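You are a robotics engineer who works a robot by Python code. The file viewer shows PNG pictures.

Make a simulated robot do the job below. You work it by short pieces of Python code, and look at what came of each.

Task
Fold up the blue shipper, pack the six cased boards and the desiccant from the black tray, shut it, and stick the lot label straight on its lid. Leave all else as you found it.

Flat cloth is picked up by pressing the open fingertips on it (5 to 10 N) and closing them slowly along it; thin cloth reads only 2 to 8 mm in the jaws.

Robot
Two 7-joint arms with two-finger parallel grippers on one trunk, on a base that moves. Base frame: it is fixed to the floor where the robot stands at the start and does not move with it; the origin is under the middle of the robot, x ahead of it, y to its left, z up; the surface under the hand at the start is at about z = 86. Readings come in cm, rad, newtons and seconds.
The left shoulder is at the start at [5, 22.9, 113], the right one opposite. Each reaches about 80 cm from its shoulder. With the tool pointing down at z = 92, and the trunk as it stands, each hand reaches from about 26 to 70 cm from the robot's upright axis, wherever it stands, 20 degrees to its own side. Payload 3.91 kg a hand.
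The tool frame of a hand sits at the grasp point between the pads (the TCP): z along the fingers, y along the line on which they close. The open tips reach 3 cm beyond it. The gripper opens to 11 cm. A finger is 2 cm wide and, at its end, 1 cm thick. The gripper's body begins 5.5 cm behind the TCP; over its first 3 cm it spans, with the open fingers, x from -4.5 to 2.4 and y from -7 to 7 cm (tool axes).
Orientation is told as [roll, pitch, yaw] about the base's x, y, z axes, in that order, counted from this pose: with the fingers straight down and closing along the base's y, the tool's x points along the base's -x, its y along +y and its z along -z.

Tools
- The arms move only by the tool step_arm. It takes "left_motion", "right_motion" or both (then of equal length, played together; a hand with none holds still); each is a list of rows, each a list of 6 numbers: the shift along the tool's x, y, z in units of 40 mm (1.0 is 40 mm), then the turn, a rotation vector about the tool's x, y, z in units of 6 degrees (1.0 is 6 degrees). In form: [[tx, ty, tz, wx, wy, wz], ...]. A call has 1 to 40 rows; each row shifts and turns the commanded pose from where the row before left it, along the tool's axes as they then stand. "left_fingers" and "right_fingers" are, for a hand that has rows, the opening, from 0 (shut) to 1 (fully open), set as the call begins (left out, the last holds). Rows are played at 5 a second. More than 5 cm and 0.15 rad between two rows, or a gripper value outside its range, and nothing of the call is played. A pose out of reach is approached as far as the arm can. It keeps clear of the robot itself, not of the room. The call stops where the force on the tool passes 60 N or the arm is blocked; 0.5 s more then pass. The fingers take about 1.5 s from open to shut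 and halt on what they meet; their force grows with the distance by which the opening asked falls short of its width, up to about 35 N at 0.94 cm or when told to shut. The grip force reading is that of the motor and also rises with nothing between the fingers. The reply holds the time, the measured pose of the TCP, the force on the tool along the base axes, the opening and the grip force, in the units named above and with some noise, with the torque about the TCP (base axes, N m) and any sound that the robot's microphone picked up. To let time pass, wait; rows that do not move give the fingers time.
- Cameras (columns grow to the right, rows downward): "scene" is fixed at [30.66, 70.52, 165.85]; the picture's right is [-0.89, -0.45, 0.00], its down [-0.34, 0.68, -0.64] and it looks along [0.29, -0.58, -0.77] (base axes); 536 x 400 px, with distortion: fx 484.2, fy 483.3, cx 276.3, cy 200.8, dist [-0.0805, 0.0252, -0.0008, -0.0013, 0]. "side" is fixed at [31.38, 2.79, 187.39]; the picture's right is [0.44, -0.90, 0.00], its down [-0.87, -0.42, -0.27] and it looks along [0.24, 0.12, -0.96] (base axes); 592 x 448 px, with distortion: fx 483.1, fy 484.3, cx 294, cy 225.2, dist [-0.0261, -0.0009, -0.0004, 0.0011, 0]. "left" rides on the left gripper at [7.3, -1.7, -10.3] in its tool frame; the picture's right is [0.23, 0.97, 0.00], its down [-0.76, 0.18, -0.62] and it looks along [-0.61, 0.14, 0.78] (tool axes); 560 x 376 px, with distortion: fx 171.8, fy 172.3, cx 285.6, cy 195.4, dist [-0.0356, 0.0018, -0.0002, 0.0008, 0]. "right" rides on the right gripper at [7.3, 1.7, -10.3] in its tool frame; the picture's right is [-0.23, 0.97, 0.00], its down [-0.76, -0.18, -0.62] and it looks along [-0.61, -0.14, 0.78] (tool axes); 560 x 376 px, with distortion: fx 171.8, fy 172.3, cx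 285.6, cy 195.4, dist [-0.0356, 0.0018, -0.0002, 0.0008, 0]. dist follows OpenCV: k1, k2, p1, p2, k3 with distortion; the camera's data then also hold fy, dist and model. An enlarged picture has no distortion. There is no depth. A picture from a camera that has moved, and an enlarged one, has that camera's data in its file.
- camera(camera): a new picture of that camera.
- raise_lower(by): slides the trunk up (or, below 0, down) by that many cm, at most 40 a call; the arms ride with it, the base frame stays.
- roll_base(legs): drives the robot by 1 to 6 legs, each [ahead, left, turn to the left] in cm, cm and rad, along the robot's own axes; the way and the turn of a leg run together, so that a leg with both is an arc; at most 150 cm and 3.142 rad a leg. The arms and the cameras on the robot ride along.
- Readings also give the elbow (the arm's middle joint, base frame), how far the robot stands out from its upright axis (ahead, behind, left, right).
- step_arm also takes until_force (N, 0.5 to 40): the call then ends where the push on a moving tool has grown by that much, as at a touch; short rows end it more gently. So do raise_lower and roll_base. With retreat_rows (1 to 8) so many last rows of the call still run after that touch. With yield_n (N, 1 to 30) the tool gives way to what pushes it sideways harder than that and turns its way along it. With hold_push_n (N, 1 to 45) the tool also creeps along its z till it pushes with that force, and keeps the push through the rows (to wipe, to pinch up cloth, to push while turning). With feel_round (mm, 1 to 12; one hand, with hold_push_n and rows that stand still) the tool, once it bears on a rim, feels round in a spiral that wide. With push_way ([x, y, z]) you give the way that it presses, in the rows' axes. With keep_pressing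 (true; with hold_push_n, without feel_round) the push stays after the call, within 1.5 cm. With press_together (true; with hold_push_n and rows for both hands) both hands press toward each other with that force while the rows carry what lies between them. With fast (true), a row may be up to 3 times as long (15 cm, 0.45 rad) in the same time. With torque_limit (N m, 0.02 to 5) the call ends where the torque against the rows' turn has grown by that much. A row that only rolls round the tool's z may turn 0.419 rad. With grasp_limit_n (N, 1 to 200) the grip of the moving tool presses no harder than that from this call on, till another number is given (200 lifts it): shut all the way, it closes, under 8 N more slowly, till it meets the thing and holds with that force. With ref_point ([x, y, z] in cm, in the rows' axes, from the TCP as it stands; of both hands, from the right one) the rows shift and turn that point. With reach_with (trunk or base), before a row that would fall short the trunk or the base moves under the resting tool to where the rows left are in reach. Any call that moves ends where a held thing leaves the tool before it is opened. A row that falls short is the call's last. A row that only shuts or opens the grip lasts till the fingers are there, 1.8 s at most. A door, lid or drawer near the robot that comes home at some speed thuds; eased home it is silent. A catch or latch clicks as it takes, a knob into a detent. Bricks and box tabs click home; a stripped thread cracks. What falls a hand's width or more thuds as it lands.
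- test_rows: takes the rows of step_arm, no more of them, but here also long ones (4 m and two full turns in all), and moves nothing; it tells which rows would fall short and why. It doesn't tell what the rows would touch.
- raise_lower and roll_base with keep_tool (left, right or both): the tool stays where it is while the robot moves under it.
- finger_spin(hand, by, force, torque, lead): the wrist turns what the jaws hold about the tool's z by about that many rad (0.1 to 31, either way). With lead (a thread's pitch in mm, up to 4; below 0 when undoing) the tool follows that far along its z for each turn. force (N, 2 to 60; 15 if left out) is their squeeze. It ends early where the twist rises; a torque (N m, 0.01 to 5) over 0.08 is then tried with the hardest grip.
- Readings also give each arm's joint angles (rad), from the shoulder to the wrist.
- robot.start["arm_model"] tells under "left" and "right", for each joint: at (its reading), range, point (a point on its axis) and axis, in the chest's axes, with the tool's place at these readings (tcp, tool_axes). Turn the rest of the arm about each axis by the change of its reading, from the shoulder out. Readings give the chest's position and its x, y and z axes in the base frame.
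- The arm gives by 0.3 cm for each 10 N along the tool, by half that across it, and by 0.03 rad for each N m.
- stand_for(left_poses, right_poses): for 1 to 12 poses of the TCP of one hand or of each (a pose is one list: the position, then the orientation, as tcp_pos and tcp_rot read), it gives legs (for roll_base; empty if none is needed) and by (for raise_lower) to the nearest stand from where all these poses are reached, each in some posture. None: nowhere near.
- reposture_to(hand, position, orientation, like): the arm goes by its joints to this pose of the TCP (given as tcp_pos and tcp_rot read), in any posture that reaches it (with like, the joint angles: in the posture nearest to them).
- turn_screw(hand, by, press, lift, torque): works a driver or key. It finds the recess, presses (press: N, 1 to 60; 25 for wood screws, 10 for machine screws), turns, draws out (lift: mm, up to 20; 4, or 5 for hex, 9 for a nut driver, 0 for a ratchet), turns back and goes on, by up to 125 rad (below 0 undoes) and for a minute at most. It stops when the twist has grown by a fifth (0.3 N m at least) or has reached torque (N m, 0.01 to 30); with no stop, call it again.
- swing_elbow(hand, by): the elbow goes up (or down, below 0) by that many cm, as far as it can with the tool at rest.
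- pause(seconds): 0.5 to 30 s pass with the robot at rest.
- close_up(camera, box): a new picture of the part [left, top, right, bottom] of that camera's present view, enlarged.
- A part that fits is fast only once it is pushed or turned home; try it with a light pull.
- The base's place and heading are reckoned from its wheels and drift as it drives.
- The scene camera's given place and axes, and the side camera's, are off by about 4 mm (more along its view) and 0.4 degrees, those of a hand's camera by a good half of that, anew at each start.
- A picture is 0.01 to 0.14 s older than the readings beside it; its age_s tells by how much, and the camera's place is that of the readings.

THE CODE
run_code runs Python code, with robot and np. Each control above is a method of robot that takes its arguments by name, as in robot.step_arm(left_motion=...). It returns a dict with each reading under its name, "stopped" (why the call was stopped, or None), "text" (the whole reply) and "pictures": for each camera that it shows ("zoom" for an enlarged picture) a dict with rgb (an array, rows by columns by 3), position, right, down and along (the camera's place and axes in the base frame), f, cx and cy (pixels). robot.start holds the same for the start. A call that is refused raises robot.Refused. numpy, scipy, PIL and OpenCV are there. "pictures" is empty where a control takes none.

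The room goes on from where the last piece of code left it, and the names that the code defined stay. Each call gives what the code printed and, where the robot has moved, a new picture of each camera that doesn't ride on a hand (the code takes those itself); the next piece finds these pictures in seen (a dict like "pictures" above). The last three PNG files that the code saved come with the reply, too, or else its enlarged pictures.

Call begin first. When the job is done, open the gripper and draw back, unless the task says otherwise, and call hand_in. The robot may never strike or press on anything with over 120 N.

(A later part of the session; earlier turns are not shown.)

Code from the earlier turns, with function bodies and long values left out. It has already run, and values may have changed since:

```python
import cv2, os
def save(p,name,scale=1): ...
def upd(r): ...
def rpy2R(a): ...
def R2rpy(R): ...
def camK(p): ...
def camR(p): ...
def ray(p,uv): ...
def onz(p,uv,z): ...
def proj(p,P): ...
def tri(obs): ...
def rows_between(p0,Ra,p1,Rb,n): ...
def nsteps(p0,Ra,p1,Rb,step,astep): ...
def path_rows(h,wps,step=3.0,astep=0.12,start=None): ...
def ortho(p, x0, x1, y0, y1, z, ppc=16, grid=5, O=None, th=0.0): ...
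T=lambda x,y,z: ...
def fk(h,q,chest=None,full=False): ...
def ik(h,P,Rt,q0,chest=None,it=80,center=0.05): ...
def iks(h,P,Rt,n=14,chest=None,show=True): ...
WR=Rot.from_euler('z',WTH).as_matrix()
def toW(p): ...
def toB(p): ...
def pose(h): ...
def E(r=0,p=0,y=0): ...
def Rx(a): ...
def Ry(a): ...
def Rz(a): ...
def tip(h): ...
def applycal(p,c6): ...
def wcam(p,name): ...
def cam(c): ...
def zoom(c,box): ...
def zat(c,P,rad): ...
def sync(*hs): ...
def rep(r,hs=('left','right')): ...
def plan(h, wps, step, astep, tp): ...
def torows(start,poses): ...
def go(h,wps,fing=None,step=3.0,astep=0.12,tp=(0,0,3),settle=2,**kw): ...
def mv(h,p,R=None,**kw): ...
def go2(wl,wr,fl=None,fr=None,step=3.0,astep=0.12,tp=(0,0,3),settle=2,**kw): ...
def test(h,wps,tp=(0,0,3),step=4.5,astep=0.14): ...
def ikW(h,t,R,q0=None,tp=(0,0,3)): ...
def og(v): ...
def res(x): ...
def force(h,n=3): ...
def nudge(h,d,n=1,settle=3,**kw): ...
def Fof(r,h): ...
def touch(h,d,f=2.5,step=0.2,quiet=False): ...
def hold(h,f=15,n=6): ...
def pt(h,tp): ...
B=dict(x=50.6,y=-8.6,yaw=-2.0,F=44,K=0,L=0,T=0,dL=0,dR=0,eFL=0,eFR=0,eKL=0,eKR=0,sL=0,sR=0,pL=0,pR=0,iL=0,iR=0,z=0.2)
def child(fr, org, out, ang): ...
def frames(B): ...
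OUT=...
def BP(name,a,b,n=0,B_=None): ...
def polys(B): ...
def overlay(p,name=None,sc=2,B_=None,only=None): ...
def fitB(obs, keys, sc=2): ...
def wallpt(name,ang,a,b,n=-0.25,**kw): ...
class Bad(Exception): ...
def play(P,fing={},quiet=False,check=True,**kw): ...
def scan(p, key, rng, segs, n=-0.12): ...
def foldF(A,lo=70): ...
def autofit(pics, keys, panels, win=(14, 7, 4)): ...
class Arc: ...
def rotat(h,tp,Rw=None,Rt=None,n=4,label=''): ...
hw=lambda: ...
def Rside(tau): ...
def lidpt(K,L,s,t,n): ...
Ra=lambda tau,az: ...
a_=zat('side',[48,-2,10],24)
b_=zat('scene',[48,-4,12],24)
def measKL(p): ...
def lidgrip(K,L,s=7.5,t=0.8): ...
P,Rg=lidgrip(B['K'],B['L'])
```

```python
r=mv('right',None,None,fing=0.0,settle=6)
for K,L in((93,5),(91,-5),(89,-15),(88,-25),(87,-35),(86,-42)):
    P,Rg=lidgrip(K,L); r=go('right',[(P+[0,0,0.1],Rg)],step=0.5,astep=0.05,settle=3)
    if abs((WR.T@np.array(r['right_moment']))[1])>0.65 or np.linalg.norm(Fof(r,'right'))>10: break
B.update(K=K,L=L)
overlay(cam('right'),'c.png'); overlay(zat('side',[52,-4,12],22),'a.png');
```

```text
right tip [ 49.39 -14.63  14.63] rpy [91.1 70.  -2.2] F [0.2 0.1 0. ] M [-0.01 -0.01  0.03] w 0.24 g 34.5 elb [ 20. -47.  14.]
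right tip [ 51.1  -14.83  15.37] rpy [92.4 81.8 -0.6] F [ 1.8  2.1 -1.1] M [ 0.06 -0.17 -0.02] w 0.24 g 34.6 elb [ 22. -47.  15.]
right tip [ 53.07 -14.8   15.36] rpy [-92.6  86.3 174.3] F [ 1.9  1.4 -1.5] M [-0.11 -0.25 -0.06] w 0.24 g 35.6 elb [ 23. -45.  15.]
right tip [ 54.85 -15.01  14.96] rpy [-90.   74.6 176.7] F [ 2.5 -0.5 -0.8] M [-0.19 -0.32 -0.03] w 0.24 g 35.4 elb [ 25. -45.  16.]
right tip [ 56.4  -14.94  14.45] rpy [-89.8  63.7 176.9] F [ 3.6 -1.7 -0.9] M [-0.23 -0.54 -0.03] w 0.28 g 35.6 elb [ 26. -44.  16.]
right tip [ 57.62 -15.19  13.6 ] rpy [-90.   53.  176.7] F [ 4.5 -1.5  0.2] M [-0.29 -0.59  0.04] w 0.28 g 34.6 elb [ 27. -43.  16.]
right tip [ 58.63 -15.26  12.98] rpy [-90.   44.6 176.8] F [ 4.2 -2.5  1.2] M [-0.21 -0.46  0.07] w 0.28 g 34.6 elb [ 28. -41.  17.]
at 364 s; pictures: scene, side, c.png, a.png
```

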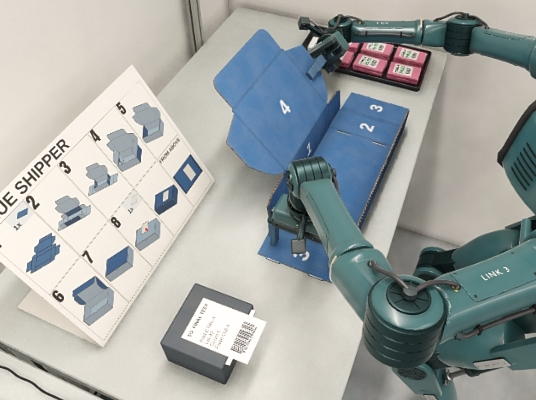

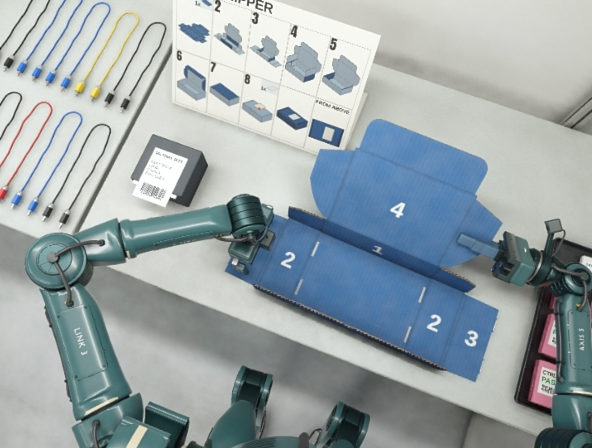

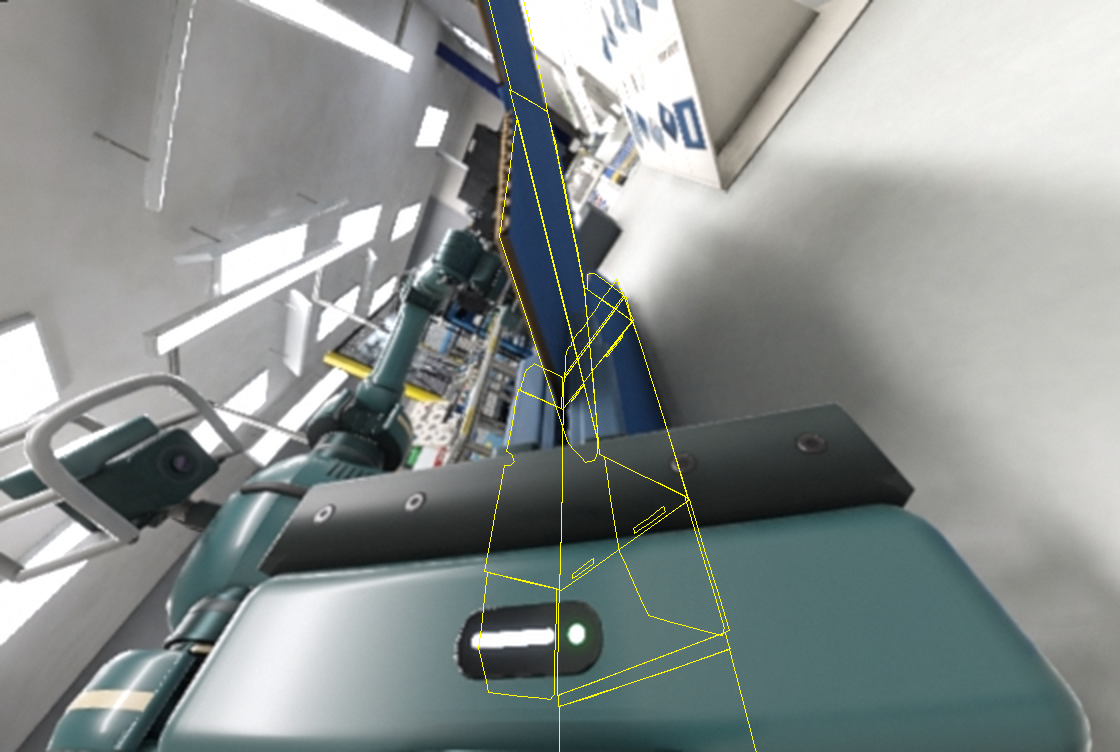

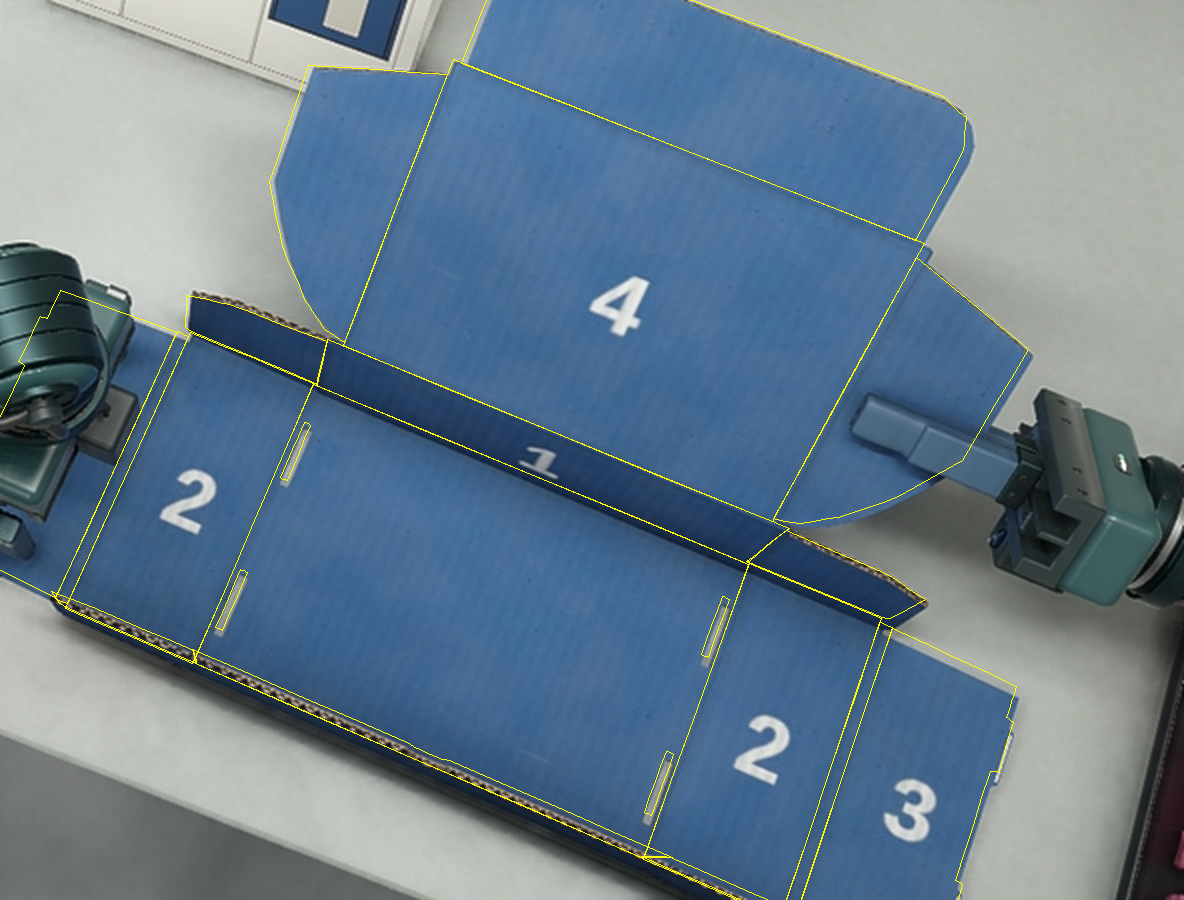

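```python
for K,L in((87,-32),(88,-22),(89,-14),(90,-7)):
    P,Rg=lidgrip(K,L); r=go('right',[(P+[0,0,0.1],Rg)],step=0.5,astep=0.05,settle=3)
    if (WR.T@np.array(r['right_moment']))[1]>-0.06: break
B.update(K=K,L=L)
r=mv('right',None,None,fing=0.4,settle=6)
r=mv('right',P-8*Rg[:,2],None,step=1.5)
a_=zat('side',[52,-2,12],24)
autofit([a_],['x','y','yaw'],['iR','slot3','slot2','slot0','slot1'],win=(8,4))
def measKL(p,dk=8,dl=15):
    scan(p,'K',np.arange(B['K']-dk,B['K']+dk,0.5),[('eKL',(1,7),(5.5,6.7)),('eKL',(5.5,6.7),(7.95,5.45)),('eKR',(1,7),(5.5,6.7)),('eKR',(5.5,6.7),(7.95,5.45))])
    scan(p,'L',np.arange(B['L']-dl,B['L']+dl,0.5),[('T',(6.65,-9),(6.65,9))])
    scan(p,'F',np.arange(70,110,0.5),[('F',(7.3,-12),(7.3,-1.5)),('F',(7.3,2),(7.3,12))])
measKL(a_)
overlay(cam('right'),'c.png'); overlay(a_,'a.png');
```

```text
right tip [ 57.24 -15.11  13.91] rpy [-89.8  55.5 177. ] F [ 1.6 -1.6 -0.3] M [-0.16 -0.26  0.04] w 0.24 g 34.7 elb [ 27. -43.  16.]
right tip [ 55.92 -15.08  14.68] rpy [-89.7  66.1 177.2] F [ 0.6 -2.1  0.6] M [-0.12 -0.08  0.  ] w 0.24 g 35.5 elb [ 25. -44.  16.]
right tip [ 54.86 -14.89  14.99] rpy [-89.7  74.7 177.6] F [-0.4 -2.4  0.1] M [-0.18  0.05  0.07] w 0.24 g 35.1 elb [ 25. -44.  16.]
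right tip [ 54.74 -14.72  15.07] rpy [-90.9  74.8 176. ] F [-0.1 -0.2  0. ] M [0.   0.02 0.01] w 4.34 g 0.1 elb [ 25. -44.  16.]
right tip [ 54.29 -22.91  14.95] rpy [-90.9  74.8 176. ] F [-0.2 -0.   0.1] M [ 0.02  0.01 -0.02] w 4.34 g 0.0 elb [ 23. -46.  17.]
{'x': 44.42, 'y': -2.11, 'yaw': -3.02} n 58 med px 0.33
K 87.5 score 20.1
L -13.0 score 23.7
F 89.5 score 31.9
at 373 s; pictures: scene, side, c.png, a.png
```

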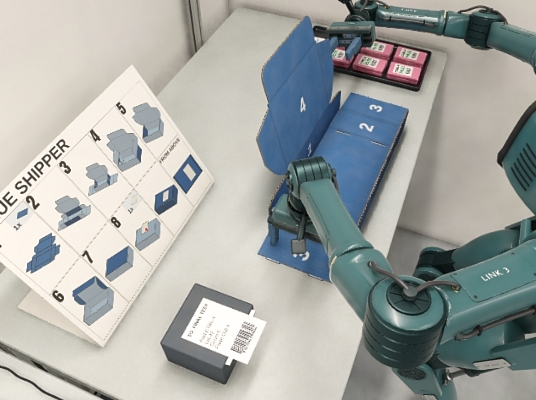

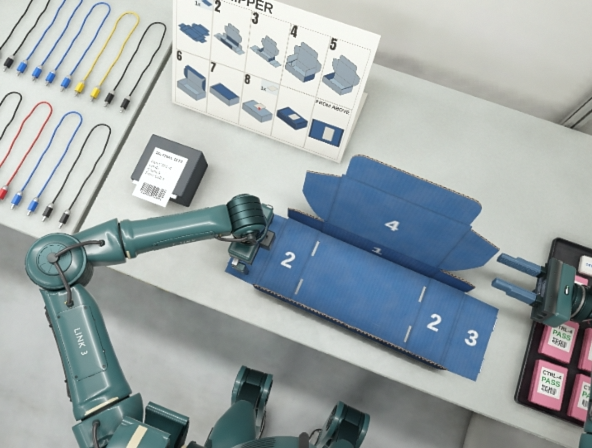

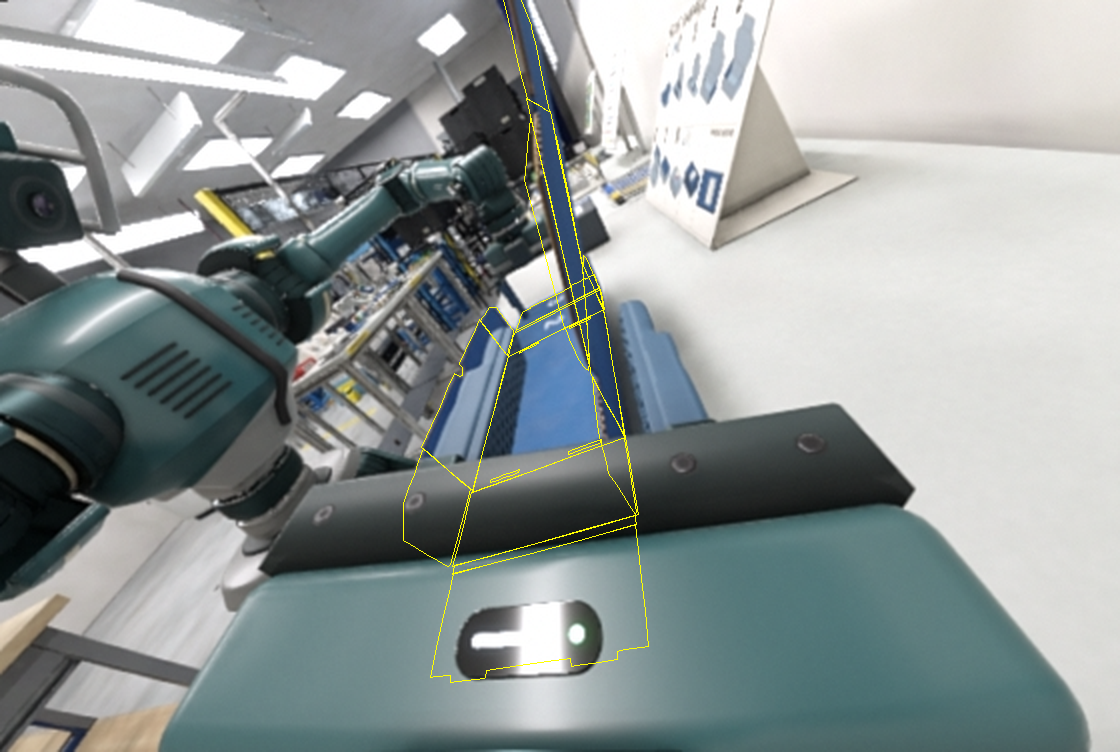

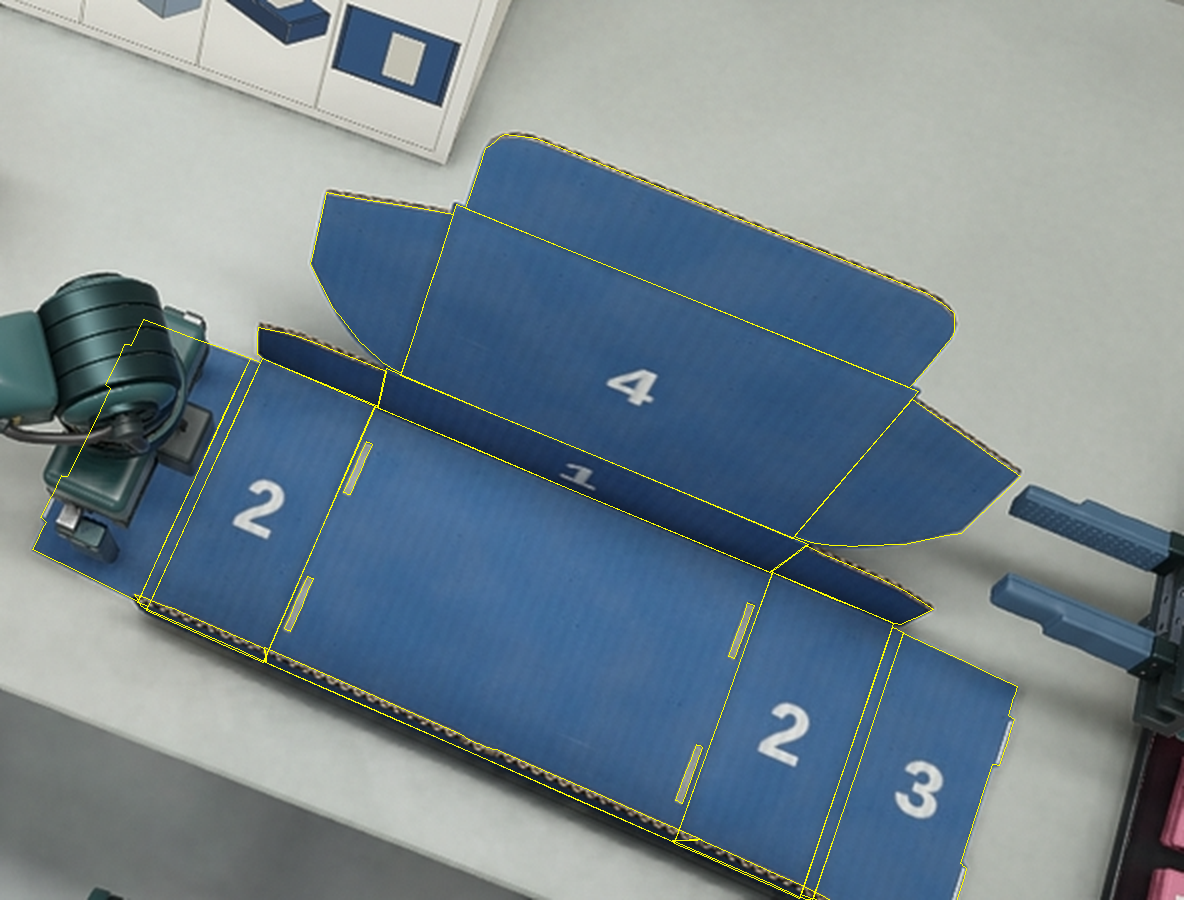

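```python
def inpoly(poly,pts):
    c=np.array(poly,np.float32).reshape(-1,1,2); return np.array([cv2.pointPolygonTest(c,(float(a),float(b)),False)>=0 for a,b in pts])
SAMP={}
for k,v in OUT.items():
    v=np.array(v,float); g=np.array([(a,b) for a in np.arange(v[:,0].min(),v[:,0].max(),0.7) for b in np.arange(v[:,1].min(),v[:,1].max(),0.7)])
    e=np.vstack([np.linspace(v[i],v[(i+1)%len(v)],int(np.linalg.norm(v[i]-v[(i+1)%len(v)])/0.35)+2) for i in range(len(v))])
    SAMP[k]=np.vstack([g[inpoly(v,g)],e])
def parts(h,w):
    s=-1 if h=='left' else 1; P={}
    for n,g in(('+',1),('-',-1)):
        P['tip'+n]=((0,g*(w/2+.5),1.65),(1,.5,1.35)); P['fin'+n]=((0,g*(w/2+.75),-2.6),(1,.75,2.9)); P['car'+n]=((0,g*(w/2+.9),-5.2),(1.2,.9,.9))
    P['body']=((0,0,-8.7),(2.5,7,3.2)); P['bump']=((-3.4,0,-7.9),(1.1,2,2.4)); P['wrist']=((0,0,-17.5),(4.5,4.5,6)); P['cam']=((8.2,s*1.9,-11.6),(2.1,1.9,2.1)); P['stalk']=((5.5,s*1.2,-13.5),(2,1,1.5))
    return P
def clear(h,t,R,w=0,B_=None,tp=(0,0,3),skip=(),show=1.0):
    p=np.array(t,float)-R@np.array(tp,float); f=frames(B_ or B); res=[]
    PS=parts(h,w)
    for k,sm in SAMP.items():
        o,A,Bv,N=f[k]; Q=(o-0.12*N+sm[:,:1]*A+sm[:,1:]*Bv-p)@R
        for n,(c,e) in PS.items():
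            if (k in skip and n[:3] in('tip','fin')): continue
            d=np.abs(Q-c)-e; dist=(np.linalg.norm(np.maximum(d,0),axis=1)+np.minimum(d.max(1),0)).min()-0.12
            if dist<show: res.append((round(float(dist),1),n,k))
    for n,(c,e) in PS.items():
        zmin=(p+R@np.array(c))[2]-np.abs(R[2])@np.array(e)
        if zmin<show and n[:3]!='tip': res.append((round(float(zmin),1),n,'table'))
    return sorted(res)[:5]
def withB(**kw): b=dict(B); b.update(kw); return b
def earpose(e,ang,R,t=6.3,z=3.6,w=0):
    # tip placed so that the shut fingers just touch the tab's outer face
    b=withB(**{e:ang}); o,A,Bv,N=frames(b)[e]
    corners=np.array([R@np.array([x,y,zz-3]) for x in(-1,1) for y,zz in((-1,3),(1,3),(-1,0.3),(1,0.3))])
    i=np.argmax(corners@N); return o+A*t+Bv*z-N*(0.25+corners[i]@N)
for e,R in(('eKR',Rz(B['yaw'])@Rx(30)@E()),('eFR',Rz(B['yaw'])@Rx(10)@E())):
    for a in (-8,10,30,60,90,110,130):
        t=earpose(e,a,R,z=4.3); print(e,a,t.round(1),clear('right',t,R,0,withB(**{e:a,'eKR':a if e=='eKR' else 88}),skip=(e,)))
```

```text
eKR -8 [ 54.5 -21.2   4.4] [(-1.0, 'body', 'dR')]
eKR 10 [ 52.2 -21.5   4.5] [(-0.7, 'body', 'dR')]
eKR 30 [ 50.2 -21.2   4.6] []
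eKR 60 [ 47.4 -19.2   4.7] []
eKR 90 [ 45.9 -15.8   4.8] []
eKR 110 [ 45.9 -13.9   4.8] []
eKR 130 [ 46.6 -11.9   4.7] []
eFR -8 [ 32.7 -20.1   4.5] []
eFR 10 [ 34.8 -20.6   4.5] []
eFR 30 [ 36.8 -20.5   4.5] []
eFR 60 [ 39.8 -18.9   4.5] []
eFR 90 [ 41.6 -15.7   4.6] []
eFR 110 [ 41.9 -13.8   4.6] []
eFR 130 [ 41.4 -11.7   4.6] []
at 373 s; pictures: none, as the robot has not moved
```

```python
def earR(e,a):
    s=1 if e[2]=='R' else -1
    if e[1]=='K': return Rz(B['yaw'])@Rx(s*np.interp(a,[15,70],[48,25]))@E()
    return Rz(B['yaw'])@Rx(s*12)@E()
def earfold(h,e,a0,A,back,check=True,approach=True):
    T=lambda a: (earpose(e,a,earR(e,a),t=6.6,z=4.2),earR(e,a))
    angs=list(np.linspace(a0,A,int((A-a0)/7)+2))
    for a in angs[::2]:
        c=clear(h,*T(a),0,withB(**{e:max(a,B[e])}),skip=(e,),show=0.3)
        if c: print('near',a,c); 
        if c and c[0][0]<0: raise Bad('collision')
    if approach: r=go(h,approach(T(a0)) if callable(approach) else [T(a0)],fing=0.0,step=2)
    r=go(h,[T(a)+(1,) for a in angs[1:]],settle=4)
    a_=zat('side',BP('base',0,-12 if h=='right' else 12)+[0,0,4],13); B[e]=A
    r=go(h,[T(a)+(1,) for a in np.linspace(A,back,8)[1:]],settle=3)
    return a_
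def measE(p,e,lo=60,hi=125): return scan(p,e,np.arange(lo,hi,0.5),[(e,(1,7),(5.5,6.7)),(e,(5.5,6.7),(7.95,5.45))])
a0=earfold('right','eKR',-10,127,62,approach=lambda T:[(T[0]+[0.5,-5,4],T[1]),T])
a_=zat('side',BP('base',0,-12)+[0,0,4],13); measE(a_,'eKR'); overlay(a_,'a.png'); save(a0,'b.png',2)
```

```text
right tip [ 54.73 -21.21   4.27] rpy [48.5  0.1 -3.4] F [ 0.1 -0.7  0.3] M [ 0.02 -0.01  0.02] w 0.0 g 24.0 elb [ 25. -45.  18.]
right tip [ 46.16 -11.81   4.83] rpy [25.3  0.2 -3.5] F [-0.  -1.1  0.2] M [0.   0.   0.06] w 0.0 g 24.1 elb [ 27. -44.  21.]
right tip [ 46.81 -19.04   4.8 ] rpy [28.6  0.  -3.4] F [ 0.2 -0.2  0.1] M [-0.02  0.01  0.02] w 0.0 g 24.6 elb [ 23. -48.  21.]
eKR 86.0 score 30.1
at 385 s; pictures: scene, side, a.png, b.png
```

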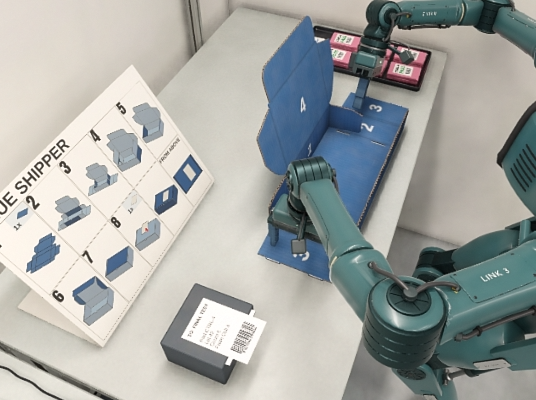

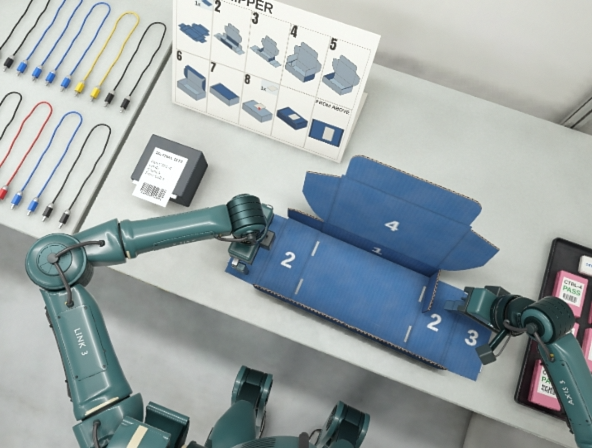

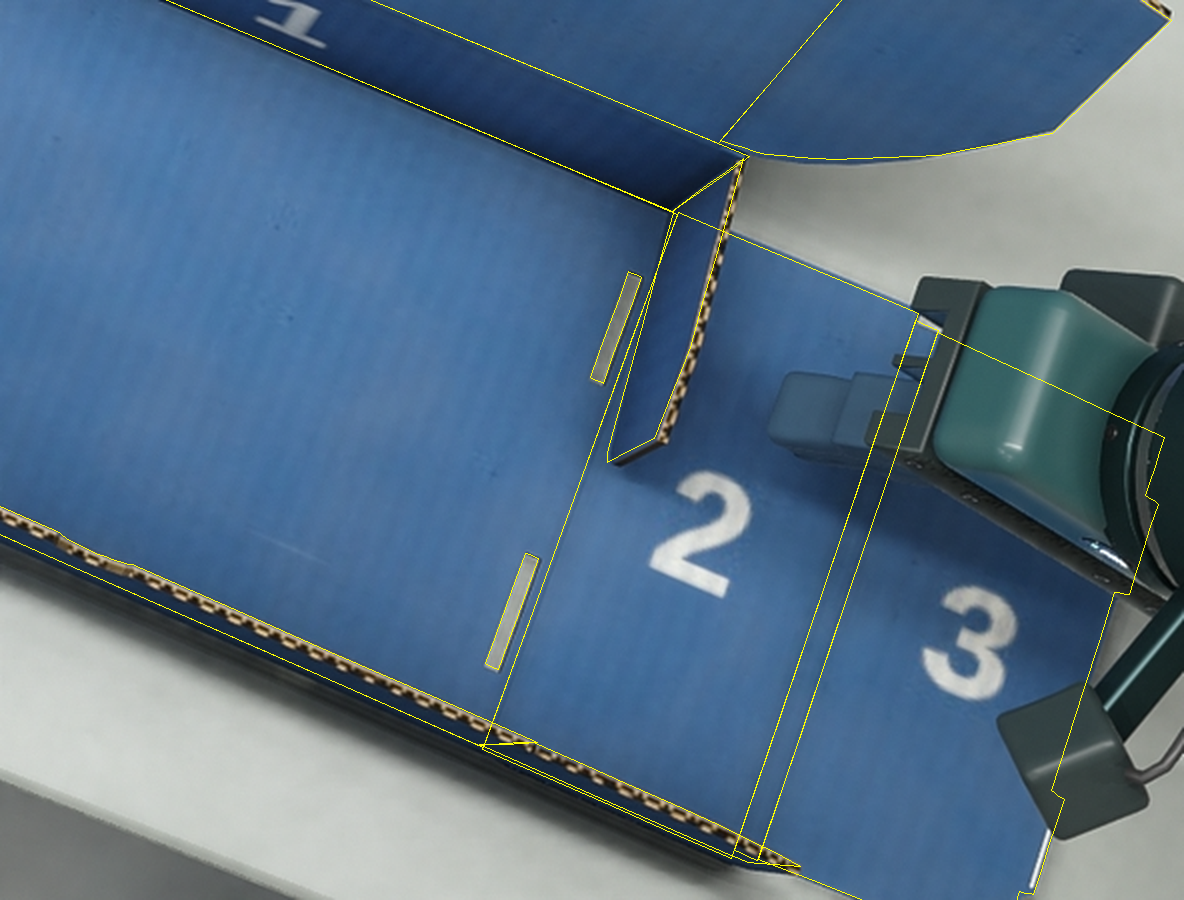

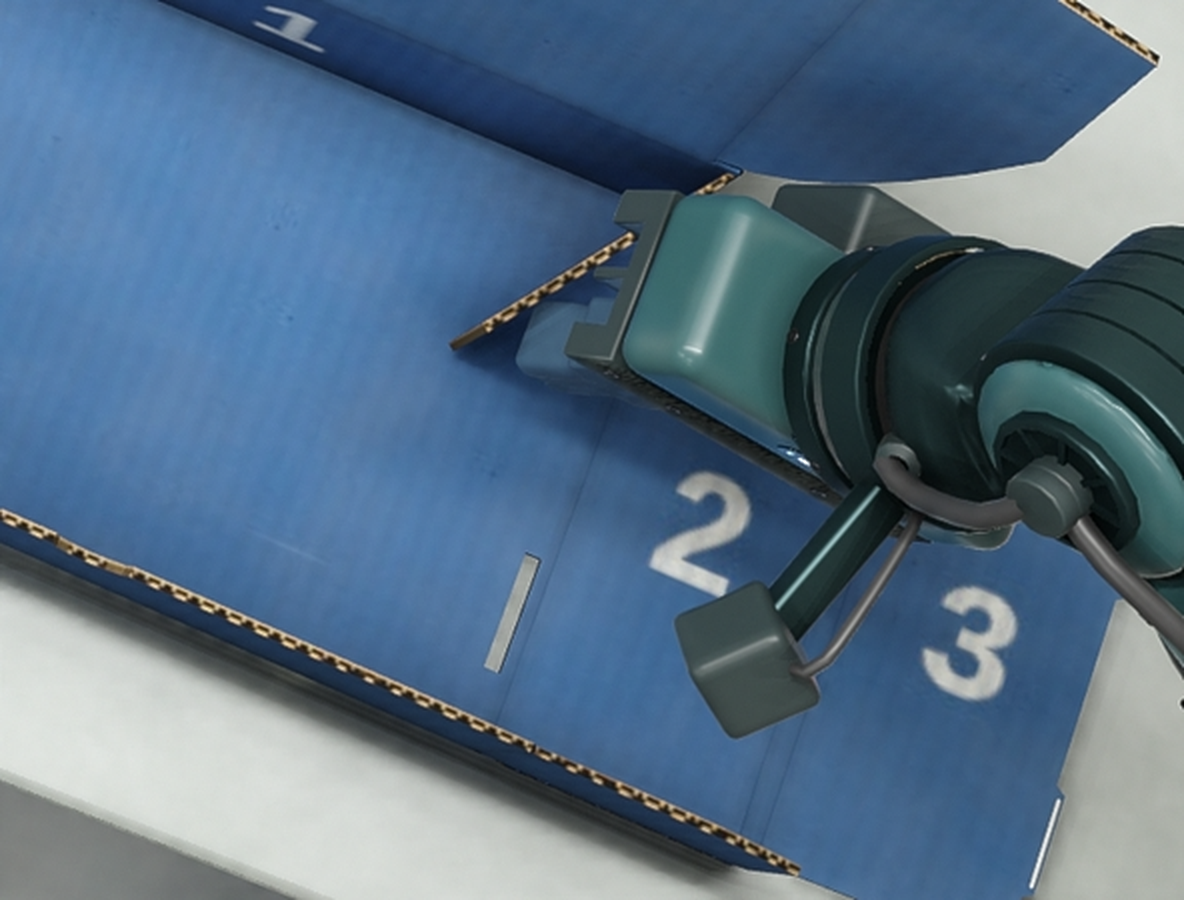

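```python
r=go('right',[([45,-26,7],None),([33,-25.5,8],earR('eFR',0))])
a0=earfold('right','eFR',-10,128,62)
a_=zat('side',BP('base',0,-12)+[0,0,4],13); measE(a_,'eFR')
r=go('right',[([42,-24,6],None),([44,-30,14],Rz(B['yaw'])@E())])
a_=zat('side',BP('base',0,-12)+[0,0,4],13); measE(a_,'eFR'); measE(a_,'eKR'); overlay(a_,'a.png');
```

```text
right tip [ 32.81 -25.29   8.24] rpy [12.1 -0.1 -3.4] F [-0.3  0.2  0.1] M [-0.01  0.02  0.  ] w 0.0 g 24.7 elb [ 14. -53.  25.]
right tip [ 32.33 -19.96   4.69] rpy [12.3  0.  -3.4] F [-0.   0.6 -0.3] M [ 0.    0.   -0.06] w 0.0 g 24.7 elb [ 18. -51.  23.]
right tip [ 41.68 -11.43   4.74] rpy [12.1  0.  -3.3] F [ 0.1 -1.1  0.1] M [-0.04  0.01  0.  ] w 0.0 g 24.6 elb [ 28. -43.  21.]
right tip [ 40.1  -18.78   4.74] rpy [12.3  0.  -3.3] F [ 0.1 -0.   0.1] M [ 0.01 -0.03  0.03] w 0.0 g 24.2 elb [ 23. -48.  22.]
eFR 90.5 score 32.2
right tip [ 43.86 -29.65  14.08] rpy [ 0.4 -0.1 -3.3] F [ 0.1 -0.   0.1] M [-0.02 -0.01 -0.01] w 0.0 g 24.3 elb [ 23. -49.  26.]
eFR 90.5 score 32.6
eKR 86.0 score 24.7
at 398 s; pictures: scene, side, a.png
```

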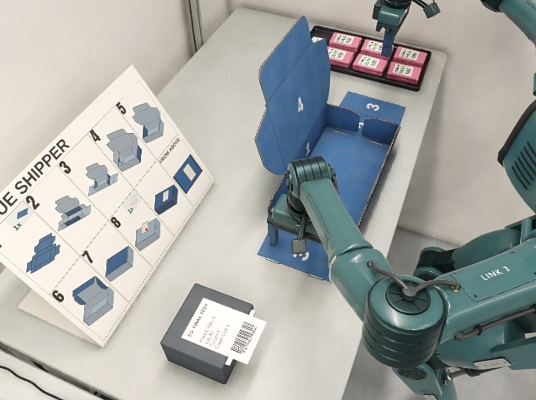

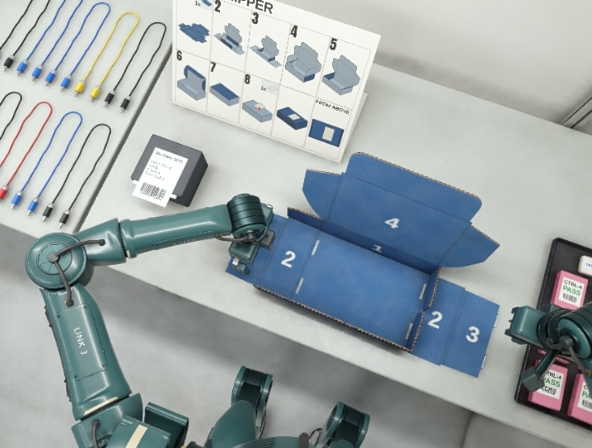

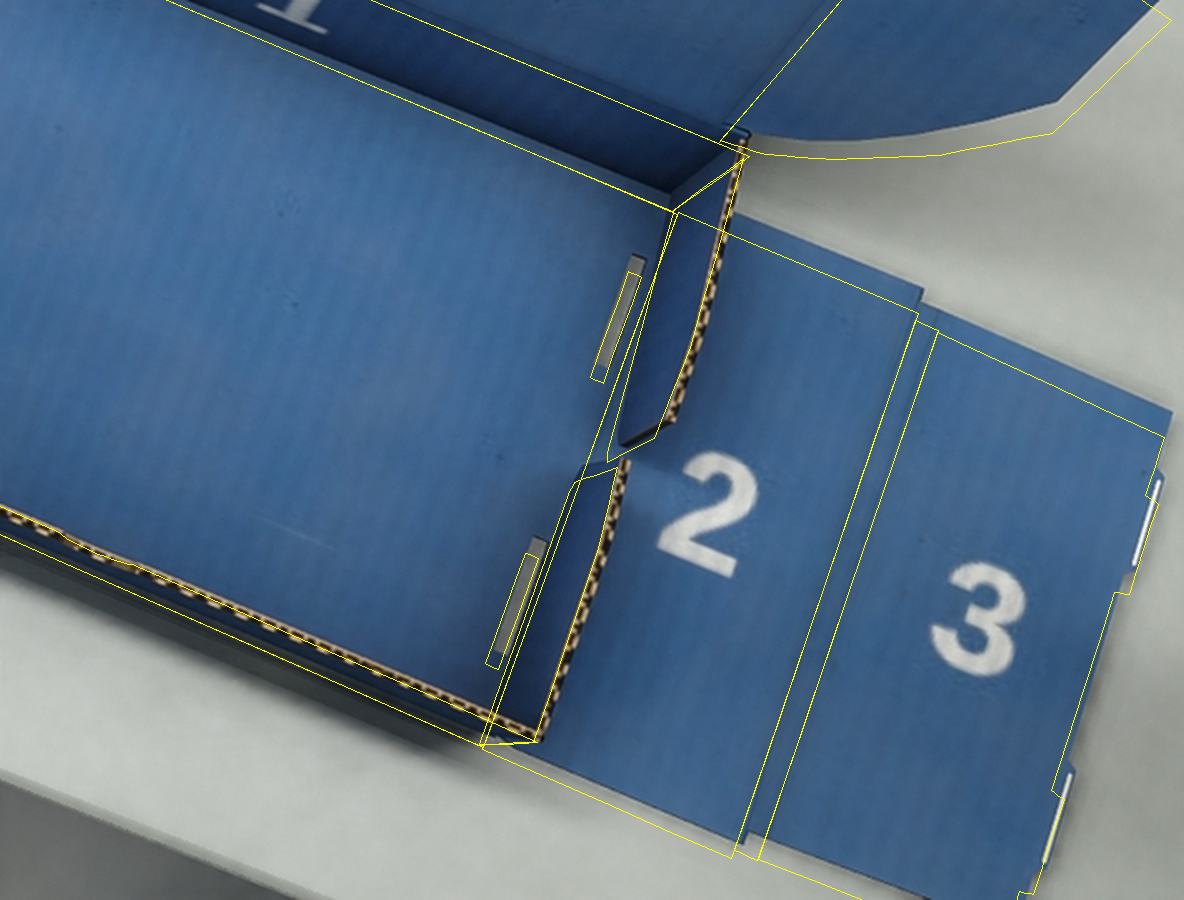

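```python
a_=zat('side',[48,-2,6],24); autofit([a_],['x','y','yaw'],['iR','slot3','slot2','slot0','slot1'],win=(8,4))
hp=BP('iR',2.5,0); Rh=Rz(B['yaw'])@E(0,0,-90)
print(clear('right',hp,Rh,11,skip=('iR',),show=2))
r=go('right',[(hp+[0,-3,9],Rh),(hp+[0,0,1],Rh)],fing=1.0)
r=touch('right',[0,0,-1.5],3); r=hold('right',25,6)
r=go('left',[(tip('left')+[0,1,3],None),([44,28,12],None)]); 
r=go('left',[([44,29,13],E(0,0,180)),([44,29,14],E(0,0,90)),([48,29,14],E(0,0,0))],fing=0.0,astep=0.14); sync('left')
a_=zat('side',[48,-2,6],24); autofit([a_],['x','y','yaw'],['iL','slot3','slot2','slot0','slot1'],win=(8,4))
a0=earfold('left','eKL',-10,128,62,approach=lambda T:[(T[0]+[0.5,5,3],T[1]),T])
a_=zat('side',BP('base',0,12)+[0,0,4],13); measE(a_,'eKL'); overlay(a_,'a.png');
```

```text
{'x': 44.71, 'y': -2.16, 'yaw': -1.96} n 70 med px 0.47
[(1.4, 'tip+', 'pR'), (1.4, 'tip-', 'pR')]
right tip [ 43.68 -25.2    1.54] rpy [  0.1   0.5 -92.3] F [ 0.4  0.3 -0.9] M [-0.03  0.01 -0.02] w 11.02 g 0.1 elb [ 23. -47.  23.]
right tip [ 43.73 -25.17   0.25] rpy [  0.    0.5 -92.3] F [-0.6  0.4  0.2] M [0.   0.04 0.  ] w 11.02 g 0.2 elb [ 24. -47.  22.]
  !! stopped in row 8 (right hand): the force on the tool changed by as much as was asked; the commanded pose now lies on the row's line, as far along as the tool got
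right tip [ 43.74 -25.18   0.21] rpy [ -0.    0.2 -92.4] F [-4.1 -2.5 19.8] M [-0.13  0.38 -0.01] w 11.02 g 0.0 elb [ 24. -47.  22.]
left tip [44.18 27.97 10.41] rpy [  0.2  -0.3 -91.5] F [-0.1  0.2 -0. ] M [-0.02 -0.02 -0.03] w 10.99 g 0.1 elb [22. 48. 31.]
left tip [48.02 28.99 12.51] rpy [-0.  -0.3 -0. ] F [-0.3 -0.1  0.1] M [ 0.    0.02 -0.01] w 0.0 g 26.8 elb [25. 47. 30.]
{'x': 44.86, 'y': -2.11, 'yaw': -2.01} n 72 med px 0.45
left tip [56.86 16.15  4.1 ] rpy [-48.2  -0.2  -2. ] F [ 0.3 -0.1 -0.2] M [-0.02  0.    0.02] w 0.0 g 27.0 elb [29. 42. 20.]
left tip [47.56  7.43  4.58] rpy [-25.    0.5  -1.8] F [ 0.1  1.1 -0.3] M [-0.01  0.02  0.02] w 0.0 g 27.0 elb [30. 41. 25.]
left tip [49.03 14.61  4.51] rpy [-28.6   0.1  -1.9] F [-0. -0.  0.] M [0.03 0.05 0.01] w 0.0 g 27.4 elb [27. 45. 24.]
eKL 87.0 score 28.8
at 424 s; pictures: scene, side, a.png
```

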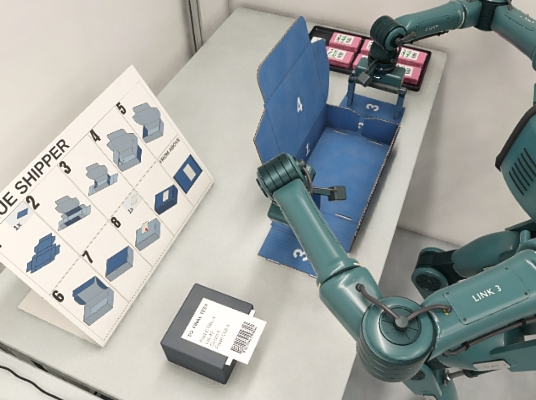

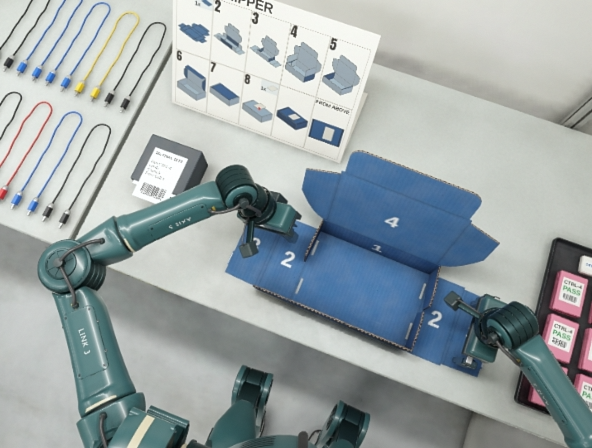

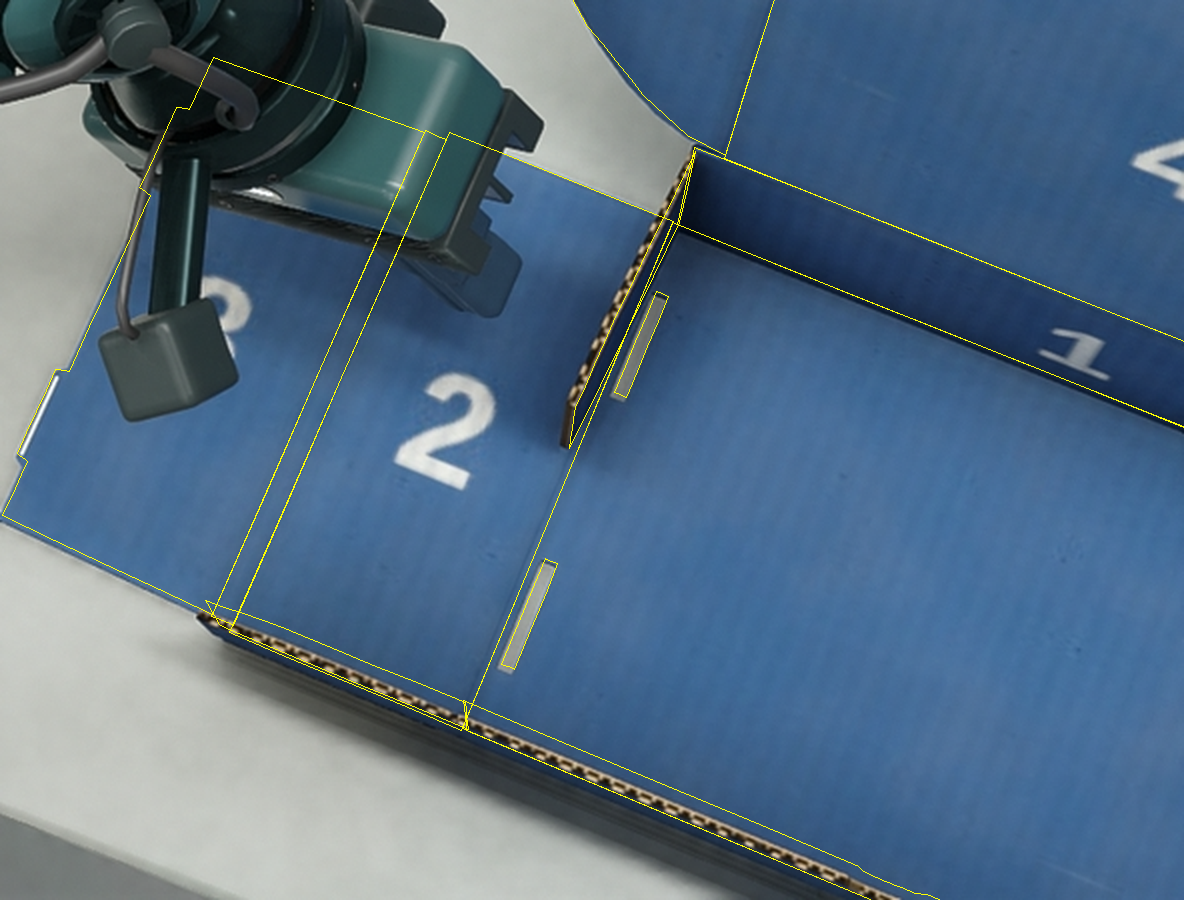

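```python
scan(a_,'F',np.arange(70,110,0.5),[('F',(7.3,2),(7.3,12))])
r=go('left',[([47,22,7],None),([33.5,22.5,8],earR('eFL',0))])
a0=earfold('left','eFL',-10,126,62)
r=go('left',[([42,20,6],None),([42,30,14],Rz(B['yaw'])@E())])
a_=zat('side',[47,-2,5],20); autofit([a_],['x','y','yaw'],['iL','slot3','slot2','slot0','slot1'],win=(8,4))
scan(a_,'F',np.arange(70,110,0.5),[('F',(7.3,-12),(7.3,-1.5)),('F',(7.3,2),(7.3,12))])
for e in('eFL','eFR','eKL','eKR'): measE(a_,e,70,105)
scan(a_,'L',np.arange(-30,0,0.5),[('T',(6.65,-9),(6.65,9))])
overlay(a_,'a.png'); overlay(zat('scene',[47,-2,5],18),'b.png');
```

```text
F 87.0 score 34.7
left tip [33.51 22.63  8.01] rpy [-12.    0.2  -1.9] F [-1.2  0.1 -0.1] M [-0.02  0.02 -0.03] w 0.0 g 27.4 elb [17. 52. 26.]
left tip [34.18 17.    4.32] rpy [-12.1   0.2  -1.9] F [-0.1 -0.   0. ] M [ 0.02 -0.02 -0.01] w 0.0 g 27.1 elb [22. 48. 25.]
left tip [42.84  7.84  4.87] rpy [-12.1   0.2  -2. ] F [-0.3  1.2 -0.2] M [ 0.05 -0.02  0.  ] w 0.0 g 27.5 elb [31. 40. 25.]
left tip [41.84 15.01  4.67] rpy [-12.1   0.2  -2. ] F [-0.1  0.4 -0.1] M [ 0.01  0.01 -0.01] w 0.0 g 27.5 elb [26. 45. 25.]
left tip [41.95 29.94 13.99] rpy [ 0.1  0.2 -2. ] F [-0.3  0.4  0.1] M [ 0.02 -0.03  0.01] w 0.0 g 27.3 elb [21. 49. 29.]
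{'x': 44.96, 'y': -2.02, 'yaw': -2.27} n 57 med px 0.42
F 88.5 score 33.4
eFL 87.0 score 33.4
eFR 91.5 score 30.1
eKL 87.5 score 31.1
eKR 85.5 score 33.1
L -14.5 score 8.7
at 438 s; pictures: scene, side, a.png, b.png
```

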